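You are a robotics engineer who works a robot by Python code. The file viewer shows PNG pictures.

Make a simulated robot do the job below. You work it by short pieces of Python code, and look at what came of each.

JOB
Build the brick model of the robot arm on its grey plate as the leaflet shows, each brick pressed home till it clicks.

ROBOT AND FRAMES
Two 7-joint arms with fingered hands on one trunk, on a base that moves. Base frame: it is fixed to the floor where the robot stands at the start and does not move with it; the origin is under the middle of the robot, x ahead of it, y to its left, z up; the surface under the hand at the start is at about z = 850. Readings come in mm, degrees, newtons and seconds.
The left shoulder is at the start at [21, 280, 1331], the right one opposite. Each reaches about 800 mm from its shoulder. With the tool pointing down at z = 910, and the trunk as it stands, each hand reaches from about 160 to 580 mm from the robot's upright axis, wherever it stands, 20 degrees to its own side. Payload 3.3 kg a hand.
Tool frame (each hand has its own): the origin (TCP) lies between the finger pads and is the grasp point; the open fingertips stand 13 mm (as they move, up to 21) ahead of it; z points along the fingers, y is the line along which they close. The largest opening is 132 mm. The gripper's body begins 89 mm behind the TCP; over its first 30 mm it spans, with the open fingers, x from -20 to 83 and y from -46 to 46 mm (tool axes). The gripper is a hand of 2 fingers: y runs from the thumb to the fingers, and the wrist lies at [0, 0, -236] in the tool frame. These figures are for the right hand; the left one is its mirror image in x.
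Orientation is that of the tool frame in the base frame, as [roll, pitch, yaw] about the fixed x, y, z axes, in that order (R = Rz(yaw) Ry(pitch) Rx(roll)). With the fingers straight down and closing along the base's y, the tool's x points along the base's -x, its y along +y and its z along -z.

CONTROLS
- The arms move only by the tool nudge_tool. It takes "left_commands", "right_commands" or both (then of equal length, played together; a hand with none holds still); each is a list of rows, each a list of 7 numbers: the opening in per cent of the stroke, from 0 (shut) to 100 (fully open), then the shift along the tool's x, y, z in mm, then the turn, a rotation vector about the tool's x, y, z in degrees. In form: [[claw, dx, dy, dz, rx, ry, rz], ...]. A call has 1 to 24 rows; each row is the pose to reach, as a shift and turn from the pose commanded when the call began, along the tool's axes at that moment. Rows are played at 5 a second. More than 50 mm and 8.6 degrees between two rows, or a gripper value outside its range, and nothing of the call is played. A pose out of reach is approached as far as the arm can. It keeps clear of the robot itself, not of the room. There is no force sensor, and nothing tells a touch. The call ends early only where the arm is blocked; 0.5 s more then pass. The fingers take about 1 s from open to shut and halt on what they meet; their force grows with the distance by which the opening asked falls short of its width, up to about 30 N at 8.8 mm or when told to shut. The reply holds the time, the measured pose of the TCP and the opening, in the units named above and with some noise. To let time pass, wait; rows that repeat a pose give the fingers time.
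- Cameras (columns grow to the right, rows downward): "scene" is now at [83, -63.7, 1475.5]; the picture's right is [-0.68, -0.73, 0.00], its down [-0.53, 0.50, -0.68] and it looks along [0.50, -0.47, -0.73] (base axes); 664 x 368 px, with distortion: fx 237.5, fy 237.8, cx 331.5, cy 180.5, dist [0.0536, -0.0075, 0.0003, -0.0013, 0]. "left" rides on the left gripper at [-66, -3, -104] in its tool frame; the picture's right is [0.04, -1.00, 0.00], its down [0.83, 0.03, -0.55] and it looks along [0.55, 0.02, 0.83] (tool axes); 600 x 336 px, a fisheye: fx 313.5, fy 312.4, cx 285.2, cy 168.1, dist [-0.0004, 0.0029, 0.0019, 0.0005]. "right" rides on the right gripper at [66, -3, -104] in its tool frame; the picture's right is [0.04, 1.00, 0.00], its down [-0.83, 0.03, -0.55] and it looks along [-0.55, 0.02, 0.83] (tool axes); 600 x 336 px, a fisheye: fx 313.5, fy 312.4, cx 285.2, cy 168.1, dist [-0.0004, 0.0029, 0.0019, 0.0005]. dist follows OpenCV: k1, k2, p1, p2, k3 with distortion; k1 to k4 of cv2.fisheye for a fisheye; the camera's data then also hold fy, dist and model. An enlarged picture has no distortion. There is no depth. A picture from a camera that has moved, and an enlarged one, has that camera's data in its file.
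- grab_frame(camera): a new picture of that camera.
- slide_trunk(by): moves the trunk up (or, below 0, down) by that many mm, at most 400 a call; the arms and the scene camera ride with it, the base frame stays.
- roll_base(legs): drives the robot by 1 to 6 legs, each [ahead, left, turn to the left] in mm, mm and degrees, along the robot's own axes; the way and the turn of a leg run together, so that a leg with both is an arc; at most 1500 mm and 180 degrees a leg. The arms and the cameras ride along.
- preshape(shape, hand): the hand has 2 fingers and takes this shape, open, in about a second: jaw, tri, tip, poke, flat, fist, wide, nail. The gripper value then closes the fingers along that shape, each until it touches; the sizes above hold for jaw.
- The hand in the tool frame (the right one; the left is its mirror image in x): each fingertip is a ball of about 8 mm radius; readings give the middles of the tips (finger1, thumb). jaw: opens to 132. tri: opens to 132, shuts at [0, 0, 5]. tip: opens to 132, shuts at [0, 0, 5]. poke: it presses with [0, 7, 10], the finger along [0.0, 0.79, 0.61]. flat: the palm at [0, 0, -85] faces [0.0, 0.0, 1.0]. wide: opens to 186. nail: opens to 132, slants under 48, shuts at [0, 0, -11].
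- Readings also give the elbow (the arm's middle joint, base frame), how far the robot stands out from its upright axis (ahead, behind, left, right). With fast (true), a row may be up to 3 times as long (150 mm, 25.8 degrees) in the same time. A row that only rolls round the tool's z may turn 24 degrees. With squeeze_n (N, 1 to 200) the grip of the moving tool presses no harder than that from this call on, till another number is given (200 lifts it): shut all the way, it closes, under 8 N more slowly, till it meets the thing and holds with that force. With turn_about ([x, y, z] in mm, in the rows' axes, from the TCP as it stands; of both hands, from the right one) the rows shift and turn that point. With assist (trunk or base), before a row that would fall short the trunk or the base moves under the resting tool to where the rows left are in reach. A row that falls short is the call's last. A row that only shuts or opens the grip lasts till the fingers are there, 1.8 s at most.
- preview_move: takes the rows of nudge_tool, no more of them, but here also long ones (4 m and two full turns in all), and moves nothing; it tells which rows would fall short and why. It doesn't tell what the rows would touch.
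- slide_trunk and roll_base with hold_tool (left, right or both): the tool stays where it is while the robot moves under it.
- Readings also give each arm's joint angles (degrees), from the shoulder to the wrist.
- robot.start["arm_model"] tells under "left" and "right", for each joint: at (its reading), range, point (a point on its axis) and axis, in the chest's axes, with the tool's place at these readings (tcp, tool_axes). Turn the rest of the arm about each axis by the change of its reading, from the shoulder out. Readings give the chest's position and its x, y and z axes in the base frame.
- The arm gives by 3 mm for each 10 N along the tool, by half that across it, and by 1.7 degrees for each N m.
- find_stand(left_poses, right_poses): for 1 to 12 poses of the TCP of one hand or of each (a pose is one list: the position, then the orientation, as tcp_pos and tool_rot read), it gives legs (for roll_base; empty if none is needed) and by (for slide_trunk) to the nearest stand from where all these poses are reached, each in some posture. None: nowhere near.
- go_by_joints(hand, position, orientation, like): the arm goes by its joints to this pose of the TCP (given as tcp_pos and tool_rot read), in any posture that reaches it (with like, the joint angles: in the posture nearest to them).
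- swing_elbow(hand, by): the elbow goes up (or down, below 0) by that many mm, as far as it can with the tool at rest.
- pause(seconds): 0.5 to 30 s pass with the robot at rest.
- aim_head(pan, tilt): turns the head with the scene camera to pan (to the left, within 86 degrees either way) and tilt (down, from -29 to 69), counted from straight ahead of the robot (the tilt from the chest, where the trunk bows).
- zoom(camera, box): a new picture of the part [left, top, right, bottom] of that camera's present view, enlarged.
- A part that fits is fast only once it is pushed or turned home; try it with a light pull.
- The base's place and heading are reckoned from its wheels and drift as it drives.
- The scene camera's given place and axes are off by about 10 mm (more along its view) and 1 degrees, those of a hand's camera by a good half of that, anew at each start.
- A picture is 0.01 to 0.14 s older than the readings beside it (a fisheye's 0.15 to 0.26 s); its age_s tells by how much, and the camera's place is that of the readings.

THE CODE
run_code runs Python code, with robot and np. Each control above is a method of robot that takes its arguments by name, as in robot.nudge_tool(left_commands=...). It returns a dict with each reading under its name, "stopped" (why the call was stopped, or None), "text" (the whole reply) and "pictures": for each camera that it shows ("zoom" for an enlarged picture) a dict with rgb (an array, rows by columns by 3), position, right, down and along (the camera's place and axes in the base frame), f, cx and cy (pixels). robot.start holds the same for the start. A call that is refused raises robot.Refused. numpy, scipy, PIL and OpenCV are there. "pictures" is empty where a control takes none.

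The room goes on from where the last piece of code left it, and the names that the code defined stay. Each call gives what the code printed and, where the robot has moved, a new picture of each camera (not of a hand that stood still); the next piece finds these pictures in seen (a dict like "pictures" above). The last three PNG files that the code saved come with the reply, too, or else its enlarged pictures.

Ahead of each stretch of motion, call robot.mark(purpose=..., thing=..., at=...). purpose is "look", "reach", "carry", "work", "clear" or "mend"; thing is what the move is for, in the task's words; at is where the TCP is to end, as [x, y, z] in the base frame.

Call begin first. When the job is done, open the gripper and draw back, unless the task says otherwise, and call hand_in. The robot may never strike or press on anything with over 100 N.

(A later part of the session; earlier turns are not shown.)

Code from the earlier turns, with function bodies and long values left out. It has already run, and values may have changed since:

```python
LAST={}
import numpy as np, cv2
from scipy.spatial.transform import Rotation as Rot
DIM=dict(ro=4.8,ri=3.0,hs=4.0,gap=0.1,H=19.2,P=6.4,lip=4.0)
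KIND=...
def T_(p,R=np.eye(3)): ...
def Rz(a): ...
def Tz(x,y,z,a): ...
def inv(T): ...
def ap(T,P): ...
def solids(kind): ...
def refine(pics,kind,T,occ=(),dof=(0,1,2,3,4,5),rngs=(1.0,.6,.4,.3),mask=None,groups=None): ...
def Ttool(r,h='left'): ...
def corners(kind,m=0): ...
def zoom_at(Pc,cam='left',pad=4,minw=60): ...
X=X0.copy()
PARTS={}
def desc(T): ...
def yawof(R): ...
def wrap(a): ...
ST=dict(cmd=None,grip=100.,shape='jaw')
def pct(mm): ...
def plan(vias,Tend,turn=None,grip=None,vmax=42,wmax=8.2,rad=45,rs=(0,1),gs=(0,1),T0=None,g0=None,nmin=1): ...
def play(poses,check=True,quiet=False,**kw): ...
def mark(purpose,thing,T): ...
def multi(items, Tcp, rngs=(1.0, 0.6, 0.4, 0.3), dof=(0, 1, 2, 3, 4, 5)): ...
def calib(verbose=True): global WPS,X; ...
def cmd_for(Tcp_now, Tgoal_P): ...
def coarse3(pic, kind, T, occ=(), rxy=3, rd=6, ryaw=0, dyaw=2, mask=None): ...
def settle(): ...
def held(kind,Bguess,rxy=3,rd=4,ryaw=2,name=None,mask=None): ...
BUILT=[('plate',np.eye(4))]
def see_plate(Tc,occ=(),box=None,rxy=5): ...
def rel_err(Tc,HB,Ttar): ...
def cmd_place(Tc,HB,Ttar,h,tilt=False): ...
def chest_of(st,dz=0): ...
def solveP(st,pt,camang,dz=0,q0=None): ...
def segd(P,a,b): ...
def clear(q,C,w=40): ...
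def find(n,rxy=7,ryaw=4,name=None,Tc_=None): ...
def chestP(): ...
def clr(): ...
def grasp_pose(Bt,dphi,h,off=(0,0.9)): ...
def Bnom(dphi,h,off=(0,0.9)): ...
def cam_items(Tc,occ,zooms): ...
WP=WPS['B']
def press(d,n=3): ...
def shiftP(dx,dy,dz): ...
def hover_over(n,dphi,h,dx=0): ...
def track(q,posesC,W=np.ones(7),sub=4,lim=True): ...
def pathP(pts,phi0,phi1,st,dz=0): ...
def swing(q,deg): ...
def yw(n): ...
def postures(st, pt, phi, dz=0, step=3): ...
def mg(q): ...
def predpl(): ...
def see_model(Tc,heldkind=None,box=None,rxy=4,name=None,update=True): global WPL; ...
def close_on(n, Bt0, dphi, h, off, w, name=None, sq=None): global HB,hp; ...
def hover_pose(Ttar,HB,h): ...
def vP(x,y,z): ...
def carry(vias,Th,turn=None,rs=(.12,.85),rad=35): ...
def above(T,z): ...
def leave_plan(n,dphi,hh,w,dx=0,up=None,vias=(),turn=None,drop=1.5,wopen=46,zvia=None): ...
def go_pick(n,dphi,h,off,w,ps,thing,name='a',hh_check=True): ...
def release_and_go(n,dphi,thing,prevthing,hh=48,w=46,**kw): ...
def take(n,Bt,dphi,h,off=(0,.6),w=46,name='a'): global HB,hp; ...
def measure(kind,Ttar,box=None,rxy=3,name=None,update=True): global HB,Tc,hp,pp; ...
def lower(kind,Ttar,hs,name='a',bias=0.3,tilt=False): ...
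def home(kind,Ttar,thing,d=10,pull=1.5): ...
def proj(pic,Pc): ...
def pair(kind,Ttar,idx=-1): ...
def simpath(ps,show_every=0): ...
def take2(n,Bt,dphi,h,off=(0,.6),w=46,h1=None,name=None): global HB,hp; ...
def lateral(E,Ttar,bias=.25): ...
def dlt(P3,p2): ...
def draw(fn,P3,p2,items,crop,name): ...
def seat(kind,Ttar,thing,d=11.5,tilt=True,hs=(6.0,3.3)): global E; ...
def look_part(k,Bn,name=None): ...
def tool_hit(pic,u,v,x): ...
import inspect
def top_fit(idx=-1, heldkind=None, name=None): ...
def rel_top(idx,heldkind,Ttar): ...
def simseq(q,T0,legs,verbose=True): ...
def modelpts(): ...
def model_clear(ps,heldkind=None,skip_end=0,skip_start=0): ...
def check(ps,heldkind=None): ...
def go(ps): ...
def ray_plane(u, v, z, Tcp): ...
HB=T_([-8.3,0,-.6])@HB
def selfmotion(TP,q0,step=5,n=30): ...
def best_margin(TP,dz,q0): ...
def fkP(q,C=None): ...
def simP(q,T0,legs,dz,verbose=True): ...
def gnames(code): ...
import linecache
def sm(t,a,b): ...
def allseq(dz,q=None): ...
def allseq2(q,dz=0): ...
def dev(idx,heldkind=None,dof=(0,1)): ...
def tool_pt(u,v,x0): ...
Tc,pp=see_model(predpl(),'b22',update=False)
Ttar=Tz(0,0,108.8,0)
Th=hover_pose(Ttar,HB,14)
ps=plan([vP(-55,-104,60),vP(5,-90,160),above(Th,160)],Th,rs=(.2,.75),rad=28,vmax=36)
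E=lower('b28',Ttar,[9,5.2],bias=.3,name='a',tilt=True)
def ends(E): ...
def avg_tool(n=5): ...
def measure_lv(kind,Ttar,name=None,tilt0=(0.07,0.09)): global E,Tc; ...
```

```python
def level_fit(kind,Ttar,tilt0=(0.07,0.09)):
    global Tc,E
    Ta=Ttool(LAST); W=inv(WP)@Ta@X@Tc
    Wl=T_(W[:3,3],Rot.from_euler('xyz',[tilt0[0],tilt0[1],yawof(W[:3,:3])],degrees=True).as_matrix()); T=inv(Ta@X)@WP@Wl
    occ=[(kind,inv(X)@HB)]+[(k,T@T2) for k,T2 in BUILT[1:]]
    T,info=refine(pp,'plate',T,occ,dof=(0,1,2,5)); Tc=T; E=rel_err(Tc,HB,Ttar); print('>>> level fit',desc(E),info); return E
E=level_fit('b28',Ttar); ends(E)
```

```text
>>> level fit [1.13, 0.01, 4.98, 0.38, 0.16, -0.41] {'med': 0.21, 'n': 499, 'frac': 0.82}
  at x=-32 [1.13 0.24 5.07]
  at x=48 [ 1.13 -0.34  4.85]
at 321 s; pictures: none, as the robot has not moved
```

```python
def nudgeP(dx,dy,dz,dyaw=0,base=None):
    T=(ST['cmd'] if base is None else base).copy(); return T_(T[:3,3]+WP[:3,:3]@np.array([dx,dy,dz]),Rz(dyaw)@T[:3,:3])
play([(0,nudgeP(-.6,-.1,-.4,.62)),(0,nudgeP(-.6,-.1,-2.2,.62))],check=False); settle()
E=measure('b28',Ttar,name='a'); ends(E); E=level_fit('b28',Ttar); ends(E)
```

```text
t 321.4 rows 2 err(tool) [1.22, -1.58, -1.76, 0.08, 0.08, -0.0] w 26.4 tips [[-0.1, 22.9, 4.7], [-0.1, -19.0, 4.6]] q [-10.2, 110.6, -100.3, 90.4, 20.1, 20.0, -11.0]
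plate {'med': 0.19, 'n': 503, 'frac': 0.82} f 906.2
plate in table frame [1.41, -0.31, 0.74, 0.02, 0.28, 0.04]
held in tool [-8.32, 2.02, 17.07, -179.22, 1.03, 1.0] {'med': 0.31, 'n': 1326, 'frac': 1.0}
>>> brick rel target [-0.08, -0.13, 3.56, 0.34, -0.12, 0.14]  cmd-read [1.26, -1.49, -1.76, 0.08, -0.02, -0.0]
  at x=-32 [-0.08 -0.21  3.49]
  at x=48 [-0.08 -0.01  3.66]
>>> level fit [0.28, -0.05, 3.61, 0.29, 0.07, 0.16] {'med': 0.21, 'n': 497, 'frac': 0.81}
  at x=-32 [ 0.28 -0.13  3.65]
  at x=48 [0.28 0.08 3.55]
at 322 s; pictures: scene, a.png
```

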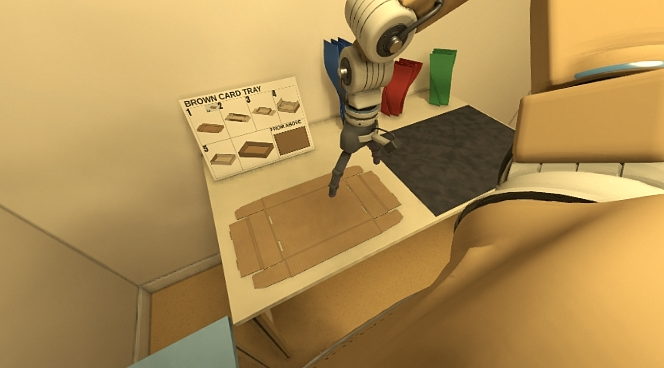

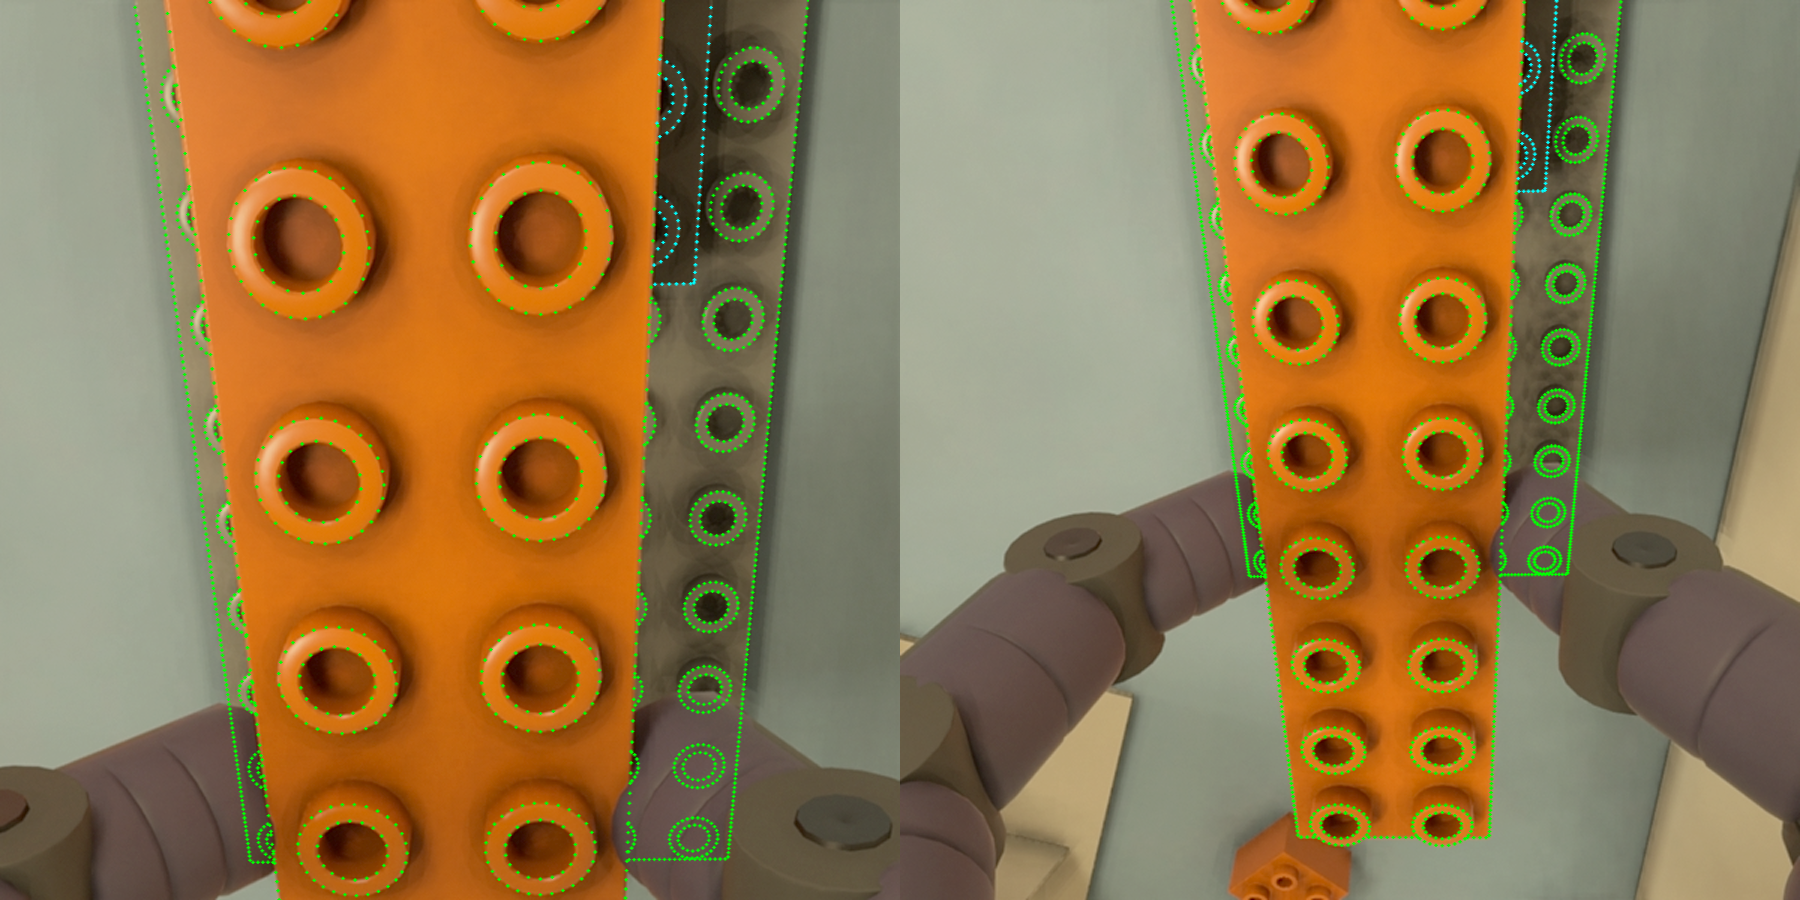

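```python
mark('work','orange 2x8 brick',hover_pose(Ttar,HB,0))
play([(0,shiftP(.1,0,-z)) for z in (4,8,12.5)],check=False); settle()
E=measure('b28',Ttar,name='a'); ends(E); E=level_fit('b28',Ttar); ends(E)
```

```text
t 322.9 rows 3 err(tool) [2.33, -0.23, -10.18, 0.49, -0.02, 0.1] w 27.5 tips [[0.0, 22.8, 3.4], [-0.1, -19.0, 4.6]] q [-10.1, 109.5, -100.4, 89.3, 20.2, 19.7, -10.8]
plate {'med': 0.2, 'n': 498, 'frac': 0.77} f 901.3
plate in table frame [3.03, -1.32, -0.29, 0.2, 0.29, -0.0]
held in tool [-8.19, 2.2, 15.2, -179.68, 1.09, 0.96] {'med': 0.29, 'n': 1330, 'frac': 1.0}
>>> brick rel target [-0.22, 0.11, 2.35, 0.09, -0.18, 0.1]  cmd-read [2.29, -0.33, -10.18, 0.49, -0.02, 0.1]
  at x=-32 [-0.22  0.05  2.25]
  at x=48 [-0.22  0.2   2.51]
>>> level fit [0.14, -0.14, 2.37, 0.23, 0.02, 0.13] {'med': 0.21, 'n': 485, 'frac': 0.78}
  at x=-32 [ 0.14 -0.22  2.38]
  at x=48 [ 0.14 -0.03  2.36]
at 323 s; pictures: scene, left, a.png
```

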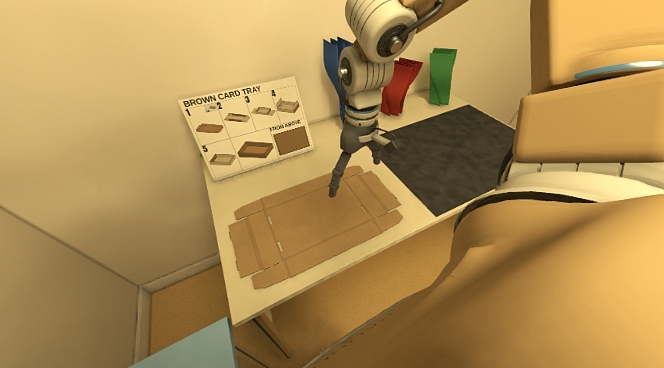

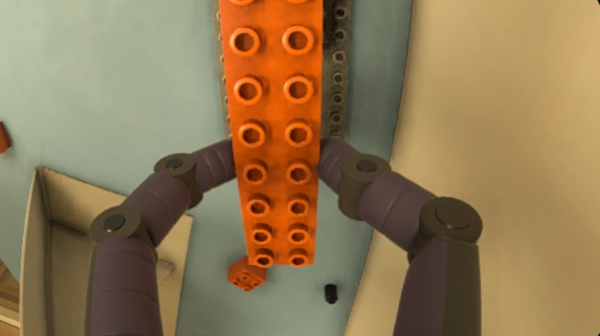

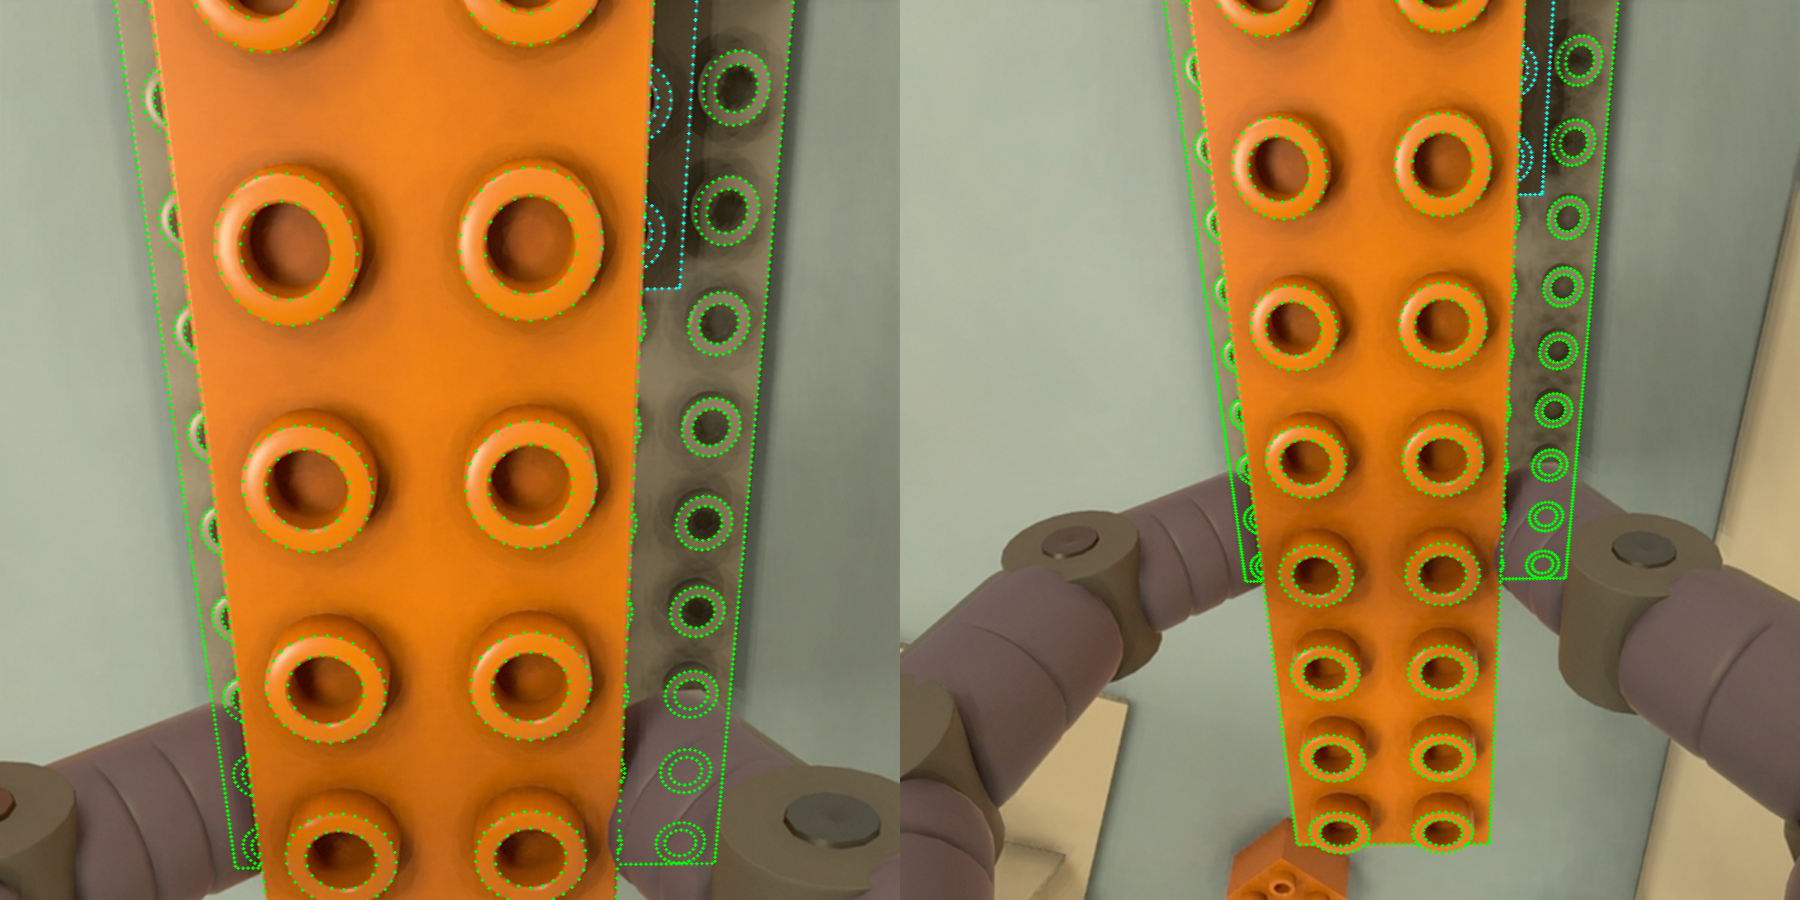

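```python
play([(0,shiftP(0,0,-z)) for z in (2.5,5)],check=False); settle()
E=measure('b28',Ttar,name='a'); ends(E); E=level_fit('b28',Ttar); ends(E); print(LAST['left_fingertips'])
```

```text
t 324.1 rows 2 err(tool) [0.73, -1.1, -12.75, 0.69, -0.22, 0.19] w 27.9 tips [[0.0, 22.8, 3.4], [-0.1, -19.0, 4.6]] q [-10.1, 109.0, -100.1, 89.0, 19.8, 19.4, -10.9]
plate {'med': 0.19, 'n': 492, 'frac': 0.77} f 878.3
plate in table frame [1.25, -0.32, 0.3, 0.17, 0.35, -0.09]
held in tool [-8.26, 2.22, 14.82, -179.95, 1.18, 0.96] {'med': 0.31, 'n': 1326, 'frac': 1.0}
>>> brick rel target [-0.22, -0.08, -0.25, -0.04, -0.13, 0.09]  cmd-read [0.69, -1.19, -12.75, 0.59, -0.22, 0.19]
  at x=-32 [-0.22 -0.13 -0.32]
  at x=48 [-0.22 -0.01 -0.14]
>>> level fit [0.24, -0.28, -0.19, 0.06, 0.13, 0.12] {'med': 0.22, 'n': 498, 'frac': 0.78}
  at x=-32 [ 0.24 -0.34 -0.12]
  at x=48 [ 0.24 -0.18 -0.31]
[[0.0, 22.8, 3.4], [-0.1, -19.0, 4.6]]
at 325 s; pictures: scene, a.png
```

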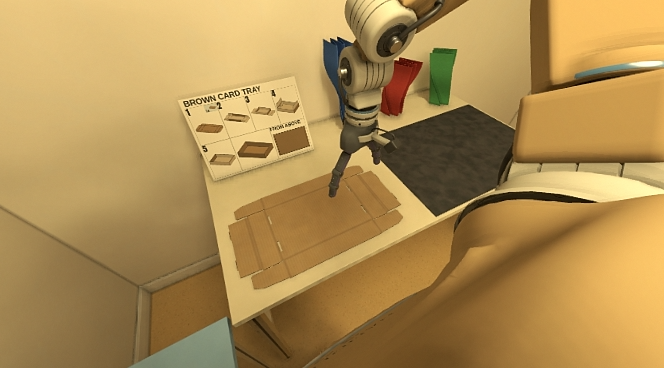

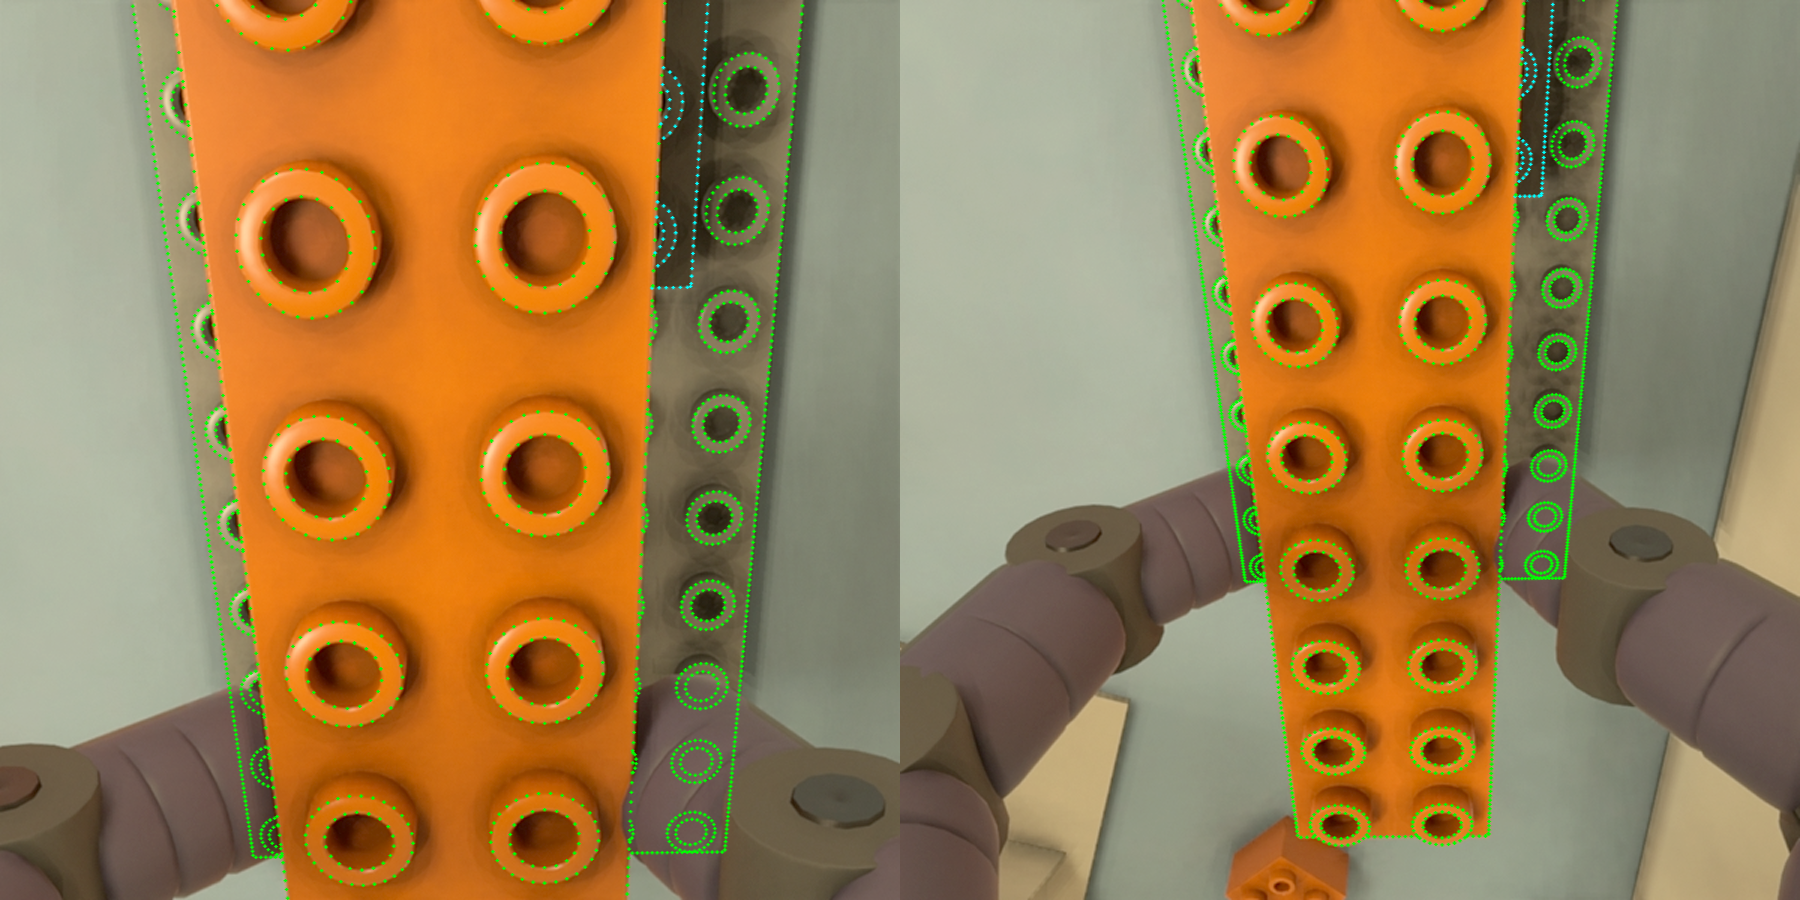

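```python
play([(0,shiftP(0,0,z)) for z in (8,15.6)],check=False); settle()
E=measure('b28',Ttar,update=False); ends(E)
assert abs(E[2,3])<0.6
BUILT.append(('b28',Ttar.copy()))
T0=shiftP(0,0,-1.3); Th=hover_over('s1',180,48)
ps=[(0,T0),(pct(46),T0)]+plan([above(T0,164),vP(0,-110,160),vP(0,-310,90),above(Th,75)],Th,T0=T0,g0=pct(46),grip=pct(46),rs=(.12,.9),rad=35); check(ps+plan([],hover_over('s1',180,17),T0=Th,g0=pct(46),vmax=16))
print(desc(inv(WP)@Th)); print(DIM.get('slope'),KIND.get('slope')); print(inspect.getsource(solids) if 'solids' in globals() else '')
```

```text
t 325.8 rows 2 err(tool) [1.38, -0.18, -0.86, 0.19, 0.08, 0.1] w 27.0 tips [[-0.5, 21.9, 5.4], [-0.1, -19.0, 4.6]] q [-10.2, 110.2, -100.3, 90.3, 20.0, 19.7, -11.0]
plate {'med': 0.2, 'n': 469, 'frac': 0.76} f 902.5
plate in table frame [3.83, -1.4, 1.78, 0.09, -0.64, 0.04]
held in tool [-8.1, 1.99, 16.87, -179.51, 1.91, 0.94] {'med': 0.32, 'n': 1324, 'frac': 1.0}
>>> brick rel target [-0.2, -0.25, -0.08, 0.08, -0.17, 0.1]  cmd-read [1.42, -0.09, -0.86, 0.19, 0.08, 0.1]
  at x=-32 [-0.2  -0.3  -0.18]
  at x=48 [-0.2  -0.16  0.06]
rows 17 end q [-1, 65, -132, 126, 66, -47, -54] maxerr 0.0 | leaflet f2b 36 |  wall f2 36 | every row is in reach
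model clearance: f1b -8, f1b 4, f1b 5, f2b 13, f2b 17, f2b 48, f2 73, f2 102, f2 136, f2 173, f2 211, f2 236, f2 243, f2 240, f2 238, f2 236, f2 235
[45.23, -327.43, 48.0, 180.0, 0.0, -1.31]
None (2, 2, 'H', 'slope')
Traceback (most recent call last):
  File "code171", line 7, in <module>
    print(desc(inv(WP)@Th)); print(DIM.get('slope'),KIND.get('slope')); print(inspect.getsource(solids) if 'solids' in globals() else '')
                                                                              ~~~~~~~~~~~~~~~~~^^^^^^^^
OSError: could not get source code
at 326 s; pictures: scene, left, 882_zoom.png, 883_zoom.png
```

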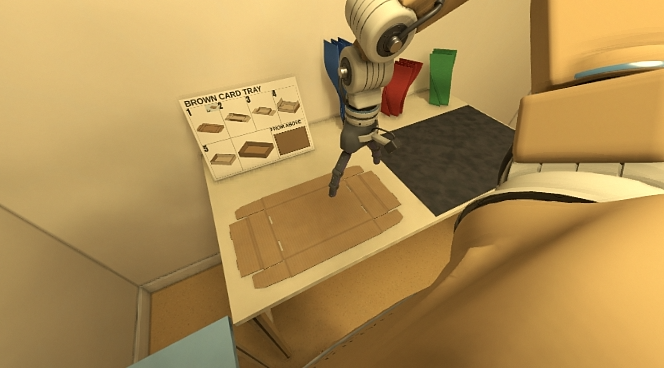

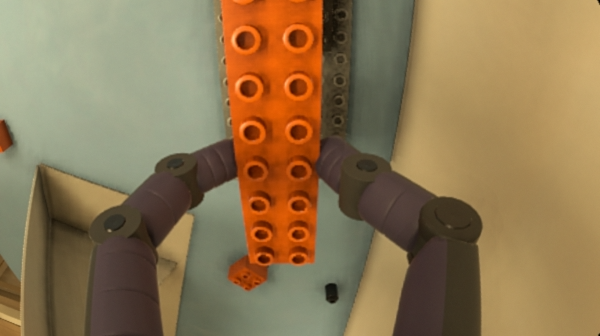

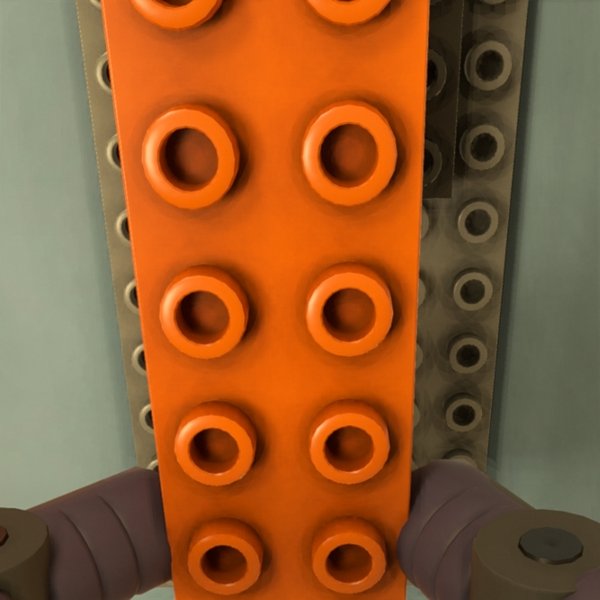

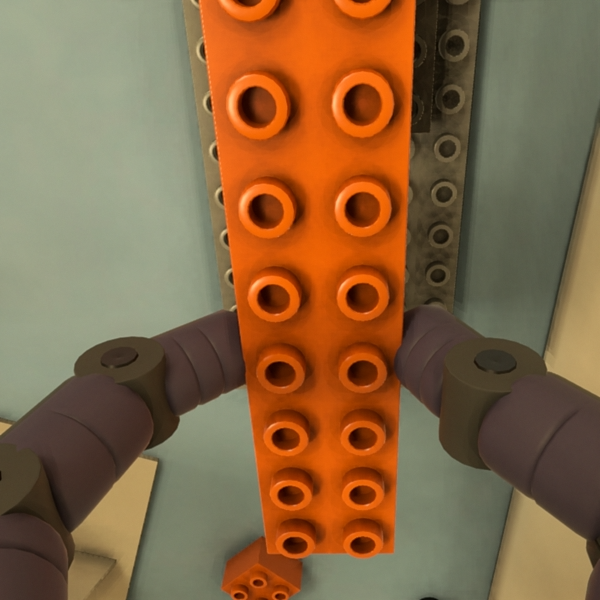

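```python
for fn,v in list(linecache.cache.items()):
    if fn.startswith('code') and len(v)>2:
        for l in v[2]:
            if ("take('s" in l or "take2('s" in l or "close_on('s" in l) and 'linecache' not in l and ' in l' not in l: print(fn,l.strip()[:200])
mark('clear','orange 2x8 brick',ps[3][1]); play(ps[:2],check=False,quiet=True)
mark('reach','orange slope brick',hover_over('s1',180,18)); play(ps[2:]); settle(); clr()
T,pic=find('s1',rxy=5,ryaw=4,name='b'); Bt=X@T; print('in tool',desc(Bt))
```

```text
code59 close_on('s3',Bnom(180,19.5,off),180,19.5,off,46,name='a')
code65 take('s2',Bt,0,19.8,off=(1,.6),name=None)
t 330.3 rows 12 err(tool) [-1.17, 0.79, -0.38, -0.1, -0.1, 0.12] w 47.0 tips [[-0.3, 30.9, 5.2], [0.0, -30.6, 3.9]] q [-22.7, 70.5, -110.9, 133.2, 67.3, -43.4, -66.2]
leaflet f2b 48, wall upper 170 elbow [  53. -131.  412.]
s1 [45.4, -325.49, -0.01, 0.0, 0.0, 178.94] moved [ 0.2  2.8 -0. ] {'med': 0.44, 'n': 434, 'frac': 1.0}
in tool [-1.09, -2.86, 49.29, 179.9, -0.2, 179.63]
at 331 s; pictures: scene, left, b.png
```

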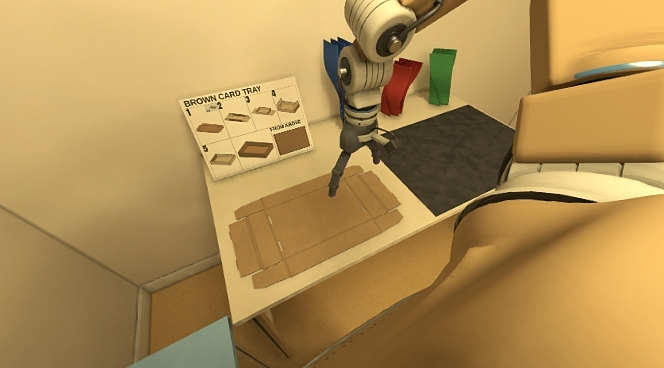

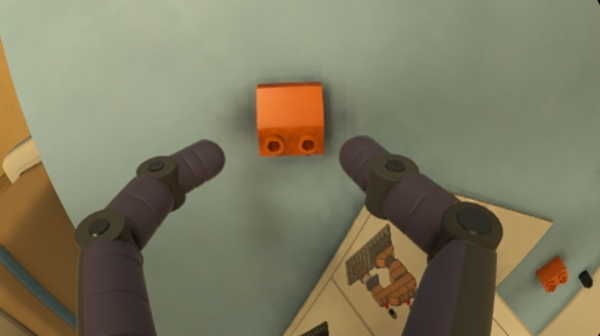

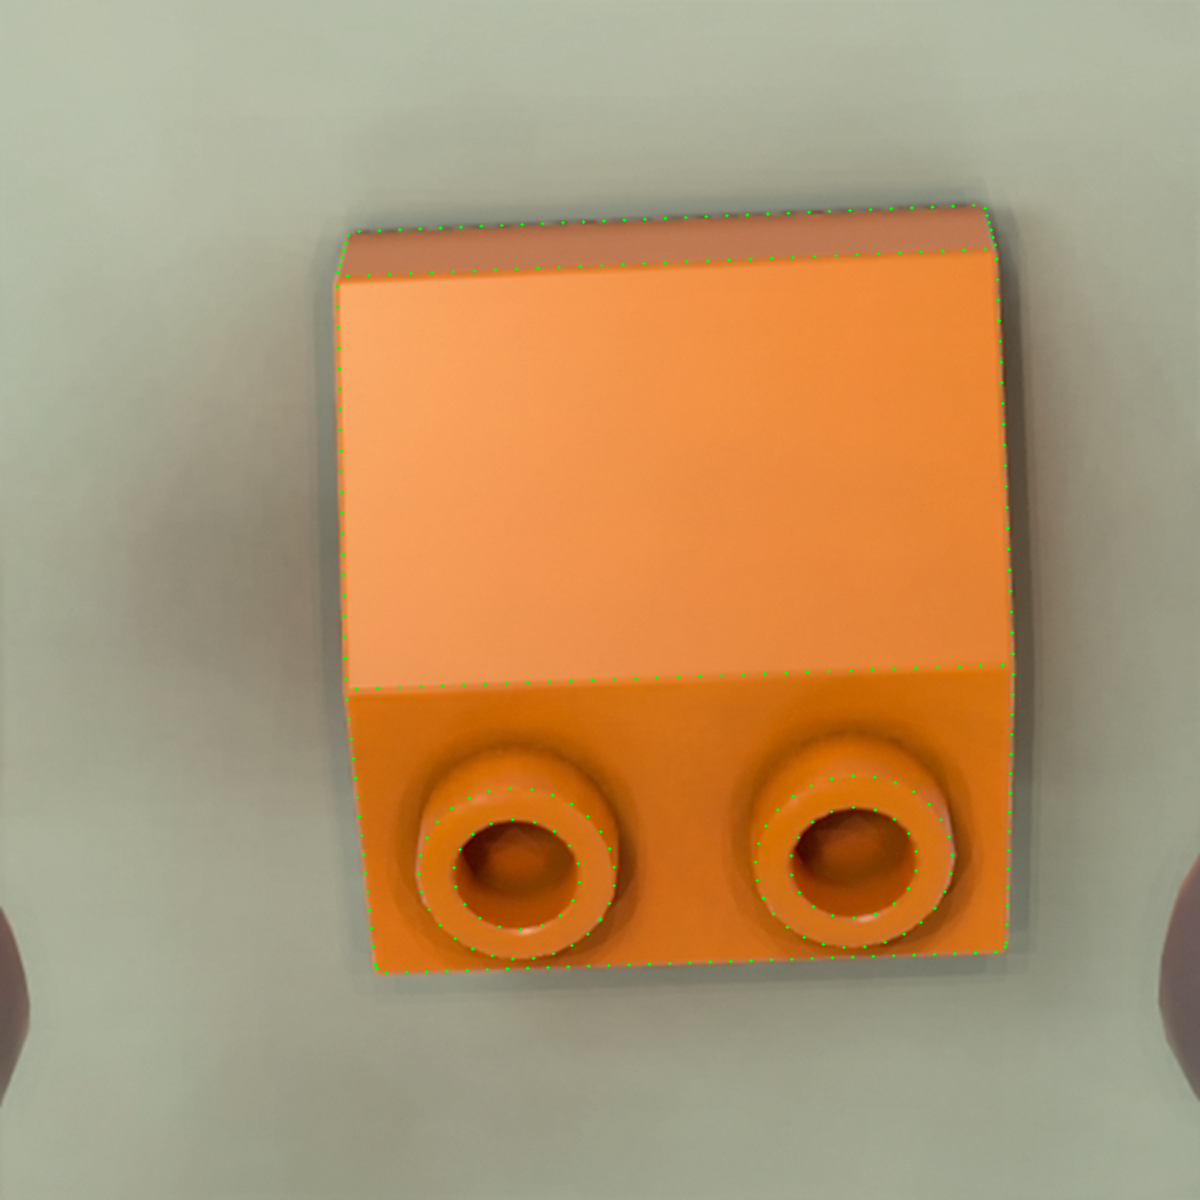

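```python
take('s1',Bt,180,17.8,off=(-1,.6),name=None); assert 22<LAST['left_grip_width']<32
PARTS.pop('s1'); Ttar=Tz(-48,0,128,180); WPL=WP@Tz(2,-1.2,0,0); Th=hover_pose(Ttar,HB,9); print(desc(inv(WP)@Th))
ps=plan([vP(38,-328,62),vP(-5,-305,100),vP(-45,-90,180),above(Th,180)],Th,rs=(.12,.75),rad=32); check(ps,'slope')
mark('carry','orange slope brick',Th); go(ps)
E=measure('slope',Ttar,name='a',rxy=5); d=rel_top(-1,'slope',Ttar)
```

```text
t 333.9 rows 5 err(tool) [-0.05, 0.72, -0.27, -0.1, -0.3, 0.1] w 29.5 tips [[0.2, 20.1, 4.0], [-0.1, -21.5, 3.0]] q [-18.1, 69.5, -109.6, 125.8, 55.7, -44.5, -53.8]
held in tool [-0.72, 0.81, 17.17, 179.98, 0.17, -179.86] {'med': 0.38, 'n': 383, 'frac': 0.9}
width 29.5
[-45.28, -0.39, 154.17, 180.0, 0.0, 0.14]
rows 13 end q [-26, 105, -111, 81, 49, 19, -2] maxerr 0.0 | leaflet f2b 42 |  wall f2 37 | every row is in reach
model clearance: f2 235, f2 238, f2 227, f2 199, f2 164, f2 131, f2 102, f2 79, f2b 60, f2b 37, held 29, held 16, held 3
t 337.6 rows 13 err(tool) [1.5, 0.03, 0.79, 0.0, -0.1, 0.07] w 29.4 tips [[0.2, 20.1, 4.0], [-0.1, -21.5, 3.0]] q [-27.6, 104.4, -110.5, 80.4, 50.9, 18.8, -0.9]
leaflet hand 180, wall f2 36 elbow [112. -89. 569.]
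plate {'med': 0.23, 'n': 973, 'frac': 0.85} f 800.8
plate in table frame [2.03, -3.33, -0.82, 0.08, -0.04, 0.14]
held in tool [-0.56, 0.79, 17.41, 179.76, -0.64, -179.85] {'med': 0.5, 'n': 389, 'frac': 0.92}
>>> brick rel target [-1.45, -2.43, 8.82, -0.17, 0.4, -0.22]  cmd-read [1.28, 0.02, 0.79, 0.0, -0.2, 0.07]
top brick dev [0.54, -0.02, -0.26, 0.0, 0.0, 0.06] {'med': 0.31, 'n': 1046, 'frac': 1.0}
held rel. to seat (P axes) [0.91 2.5  9.08] rot [-0.17, 0.4, -0.28]
at 338 s; pictures: scene, left, a.png
```

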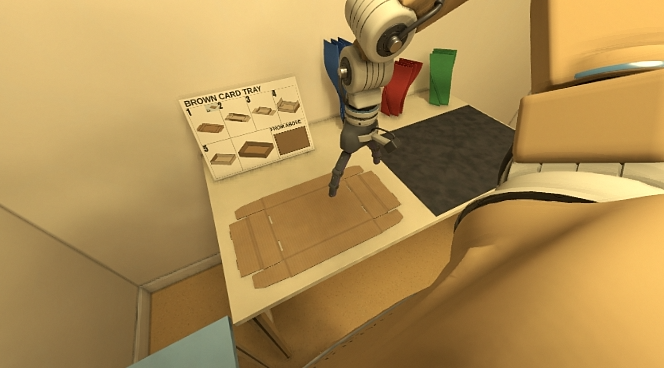

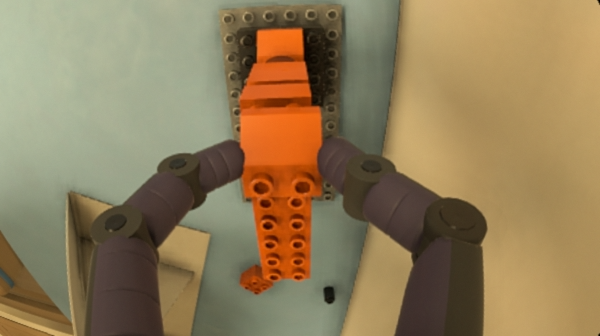

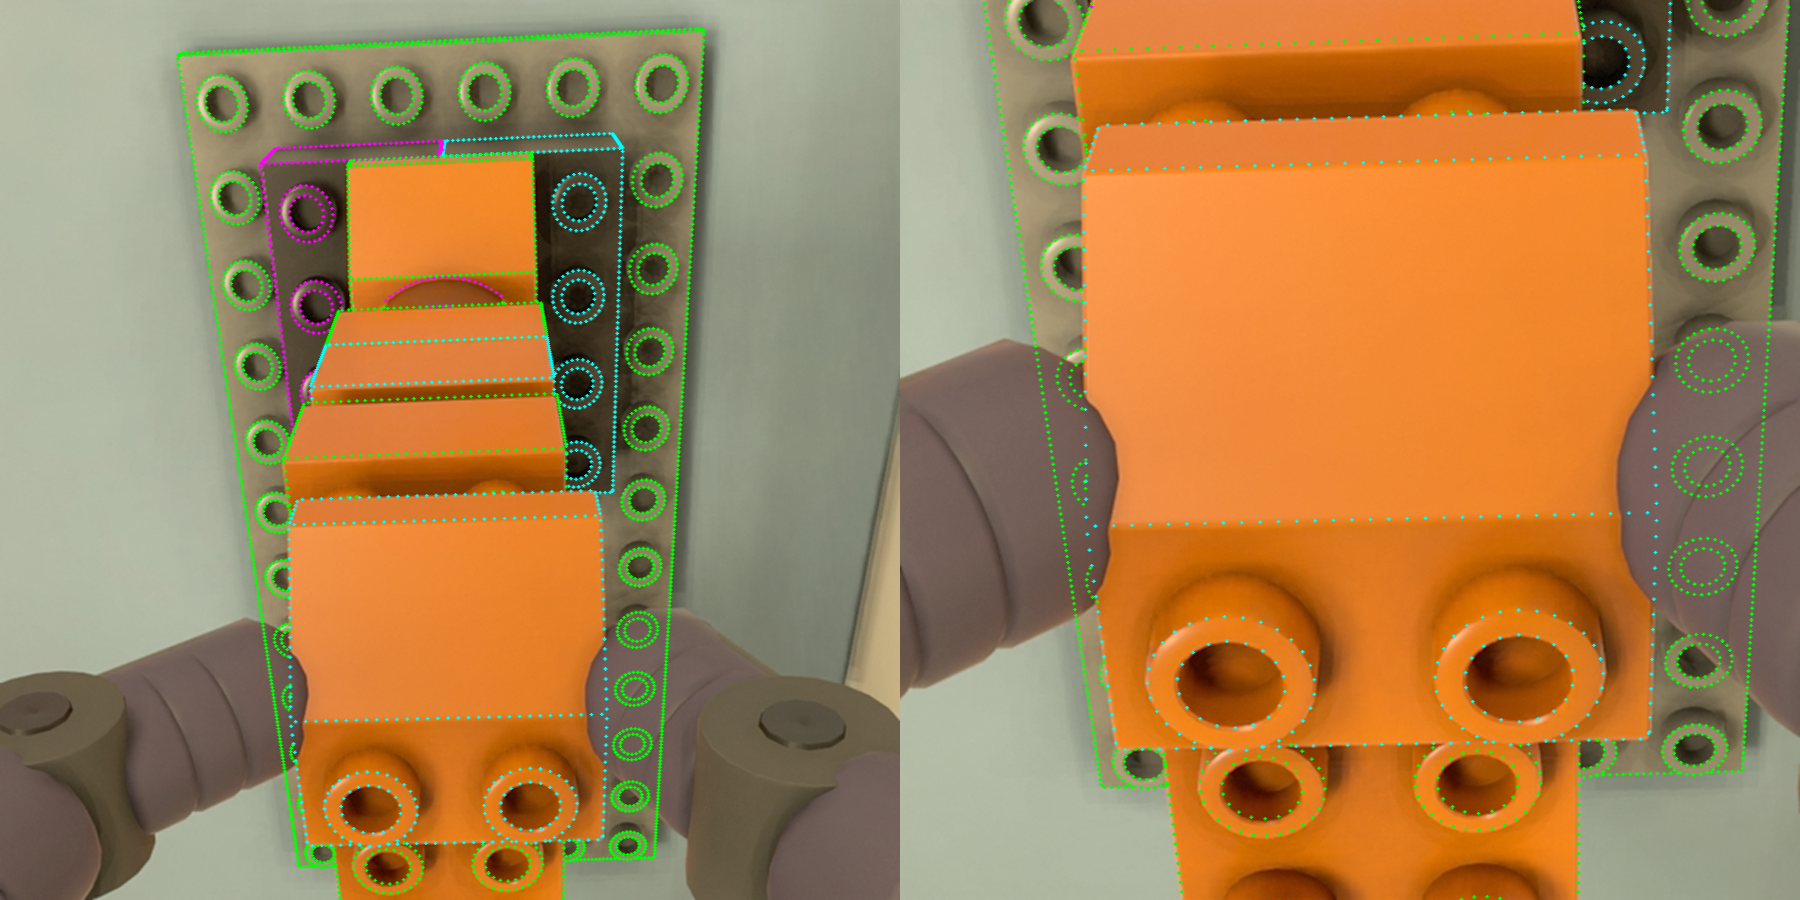

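```python
IB=[i for i,(k,T) in enumerate(BUILT) if k=='b28'][0]
def measure_top(kind,Ttar,name=None,update=True,rxy=3):
    global Tc,E
    measure(kind,Ttar,name=name,update=update,rxy=rxy)
    k,T0=BUILT[IB]; T=Tc@T0; pic=zoom_at(ap(T,corners(k,4)))
    occ=[(kind,inv(X)@HB)]+[(k2,T_(Tc[:3,2]*-.15)@Tc@T2) for k2,T2 in BUILT[IB+1:]]
    T2,info=refine(pic,k,T,occ,dof=(0,1,2,5)); dv=desc(inv(T)@T2)
    if info['frac']>.6 and np.linalg.norm(dv[:3])<1.6: Tc=T2@inv(T0)
    else: print('BEAM FIT NOT USED')
    E=rel_err(Tc,HB,Ttar); print('=== beam dev',dv,info,'| rel. beam seat',desc(E)); return E
def lower_top(kind,Ttar,hs,tilt=False,name=None,bias=0.1,dxy=(0,0)):
    d=(inv(Tc)@inv(X))[:3,0]; Tb=T_(np.r_[d[:2]*bias+dxy,0])@Ttar
    play([(ST['grip'],cmd_place(Tc,HB,Tb,h,tilt)) for h in hs],check=False); settle(); return measure_top(kind,Ttar,name=name)
def seat_top(kind,Ttar,thing,d=12,tilt=True,hs=(6.5,3.5),pull=1.5):
    global E
    E=lower_top(kind,Ttar,hs,tilt); print('lateral',lateral(E,Ttar,.1))
    if .55<=lateral(E,Ttar,.1)<3: E=lower_top(kind,Ttar,[max(E[2,3],4.6),3.0]); print('lateral',lateral(E,Ttar,.1))
    if not(lateral(E,Ttar,.1)<.55 and E[2,3]<4.8 and abs(desc(E)[5])<1.2): print('NOT PRESSED'); measure_top(kind,Ttar,name='a'); return
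    mark('work',thing,hover_pose(Ttar,HB,0)); h0=E[2,3]; press(d); E=measure_top(kind,Ttar,name='a')
    if E[2,3]<0.55 and abs(desc(E)[3])<1.3 and abs(desc(E)[4])<1.3:
        press(-(d-h0+0.3+pull),2); E=measure_top(kind,Ttar,update=False,name='b'); print('PULLED')
    else: print('NOT HOME YET')
E=measure_top('slope',Ttar)
seat_top('slope',Ttar,'orange slope brick',tilt=False)
```

```text
plate {'med': 0.23, 'n': 985, 'frac': 0.85} f 799.4
plate in table frame [2.03, -3.32, -0.84, 0.09, -0.03, 0.14]
held in tool [-0.58, 0.75, 17.4, 179.62, -0.57, -179.91] {'med': 0.49, 'n': 392, 'frac': 0.92}
>>> brick rel target [-1.41, -2.5, 8.85, -0.29, 0.34, -0.16]  cmd-read [1.28, 0.02, 0.79, 0.0, -0.2, 0.07]
=== beam dev [0.52, 0.0, -0.23, 0.0, 0.0, 0.06] {'med': 0.31, 'n': 1046, 'frac': 1.0} | rel. beam seat [-0.9, -2.54, 9.08, -0.29, 0.34, -0.22]
t 339.0 rows 2 err(tool) [-0.01, -0.55, -1.08, 0.0, -0.2, -0.21] w 29.5 tips [[0.2, 20.1, 4.0], [-0.1, -21.5, 3.0]] q [-27.6, 103.8, -110.3, 80.7, 50.4, 18.2, -1.1]
plate {'med': 0.22, 'n': 982, 'frac': 0.86} f 795.6
plate in table frame [1.14, -2.4, 0.6, 0.15, -0.09, 0.32]
held in tool [-0.56, 0.61, 17.27, 179.19, -0.82, 179.9] {'med': 0.39, 'n': 390, 'frac': 0.91}
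>>> brick rel target [-0.57, 0.01, 3.59, -0.66, 0.53, 0.35]  cmd-read [0.22, -0.53, -0.78, 0.0, -0.2, -0.21]
=== beam dev [0.59, 0.0, -0.2, -0.0, 0.0, 0.08] {'med': 0.3, 'n': 1060, 'frac': 1.0} | rel. beam seat [0.01, -0.06, 3.79, -0.66, 0.53, 0.27]
lateral 0.12562299033606764
t 340.5 rows 3 err(tool) [0.46, -1.5, -7.38, 0.1, -0.3, -0.01] w 30.1 tips [[0.2, 20.1, 4.0], [-0.1, -21.5, 3.0]] q [-27.3, 102.6, -110.0, 79.3, 50.0, 18.1, -0.9]
plate {'med': 0.23, 'n': 1003, 'frac': 0.87} f 779.4
plate in table frame [0.82, -1.58, -0.13, 0.1, 0.09, 0.32]
held in tool [-0.94, 0.85, 16.16, 179.68, 0.56, 179.84] {'med': 0.37, 'n': 397, 'frac': 0.94}
>>> brick rel target [-0.22, 0.21, -0.13, -0.31, -0.76, 0.2]  cmd-read [0.37, -1.46, -7.38, 0.1, -0.3, -0.01]
=== beam dev [0.49, -0.17, -0.16, -0.0, 0.0, 0.05] {'med': 0.29, 'n': 1035, 'frac': 1.0} | rel. beam seat [0.27, 0.0, 0.03, -0.31, -0.76, 0.15]
t 342.2 rows 2 err(tool) [1.11, 0.83, 0.03, -0.2, 0.0, -0.11] w 29.7 tips [[0.2, 20.1, 4.0], [-0.1, -21.5, 3.0]] q [-27.4, 103.5, -110.2, 80.5, 50.5, 18.2, -1.1]
plate {'med': 0.23, 'n': 961, 'frac': 0.86} f 790.0
plate in table frame [0.27, -3.34, 0.89, 0.34, 0.65, 0.4]
held in tool [-0.79, 0.78, 17.4, 179.12, 0.23, 179.98] {'med': 0.47, 'n': 367, 'frac': 0.9}
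>>> brick rel target [-0.58, 0.04, -0.13, -0.34, 0.42, 0.2]  cmd-read [1.17, 0.7, -0.07, -0.2, 0.0, -0.21]
=== beam dev [0.53, -0.03, -0.19, -0.0, 0.0, 0.04] {'med': 0.29, 'n': 1062, 'frac': 0.98} | rel. beam seat [-0.06, -0.02, 0.05, -0.34, 0.42, 0.16]
PULLED
at 343 s; pictures: scene, left, a.png, b.png
```

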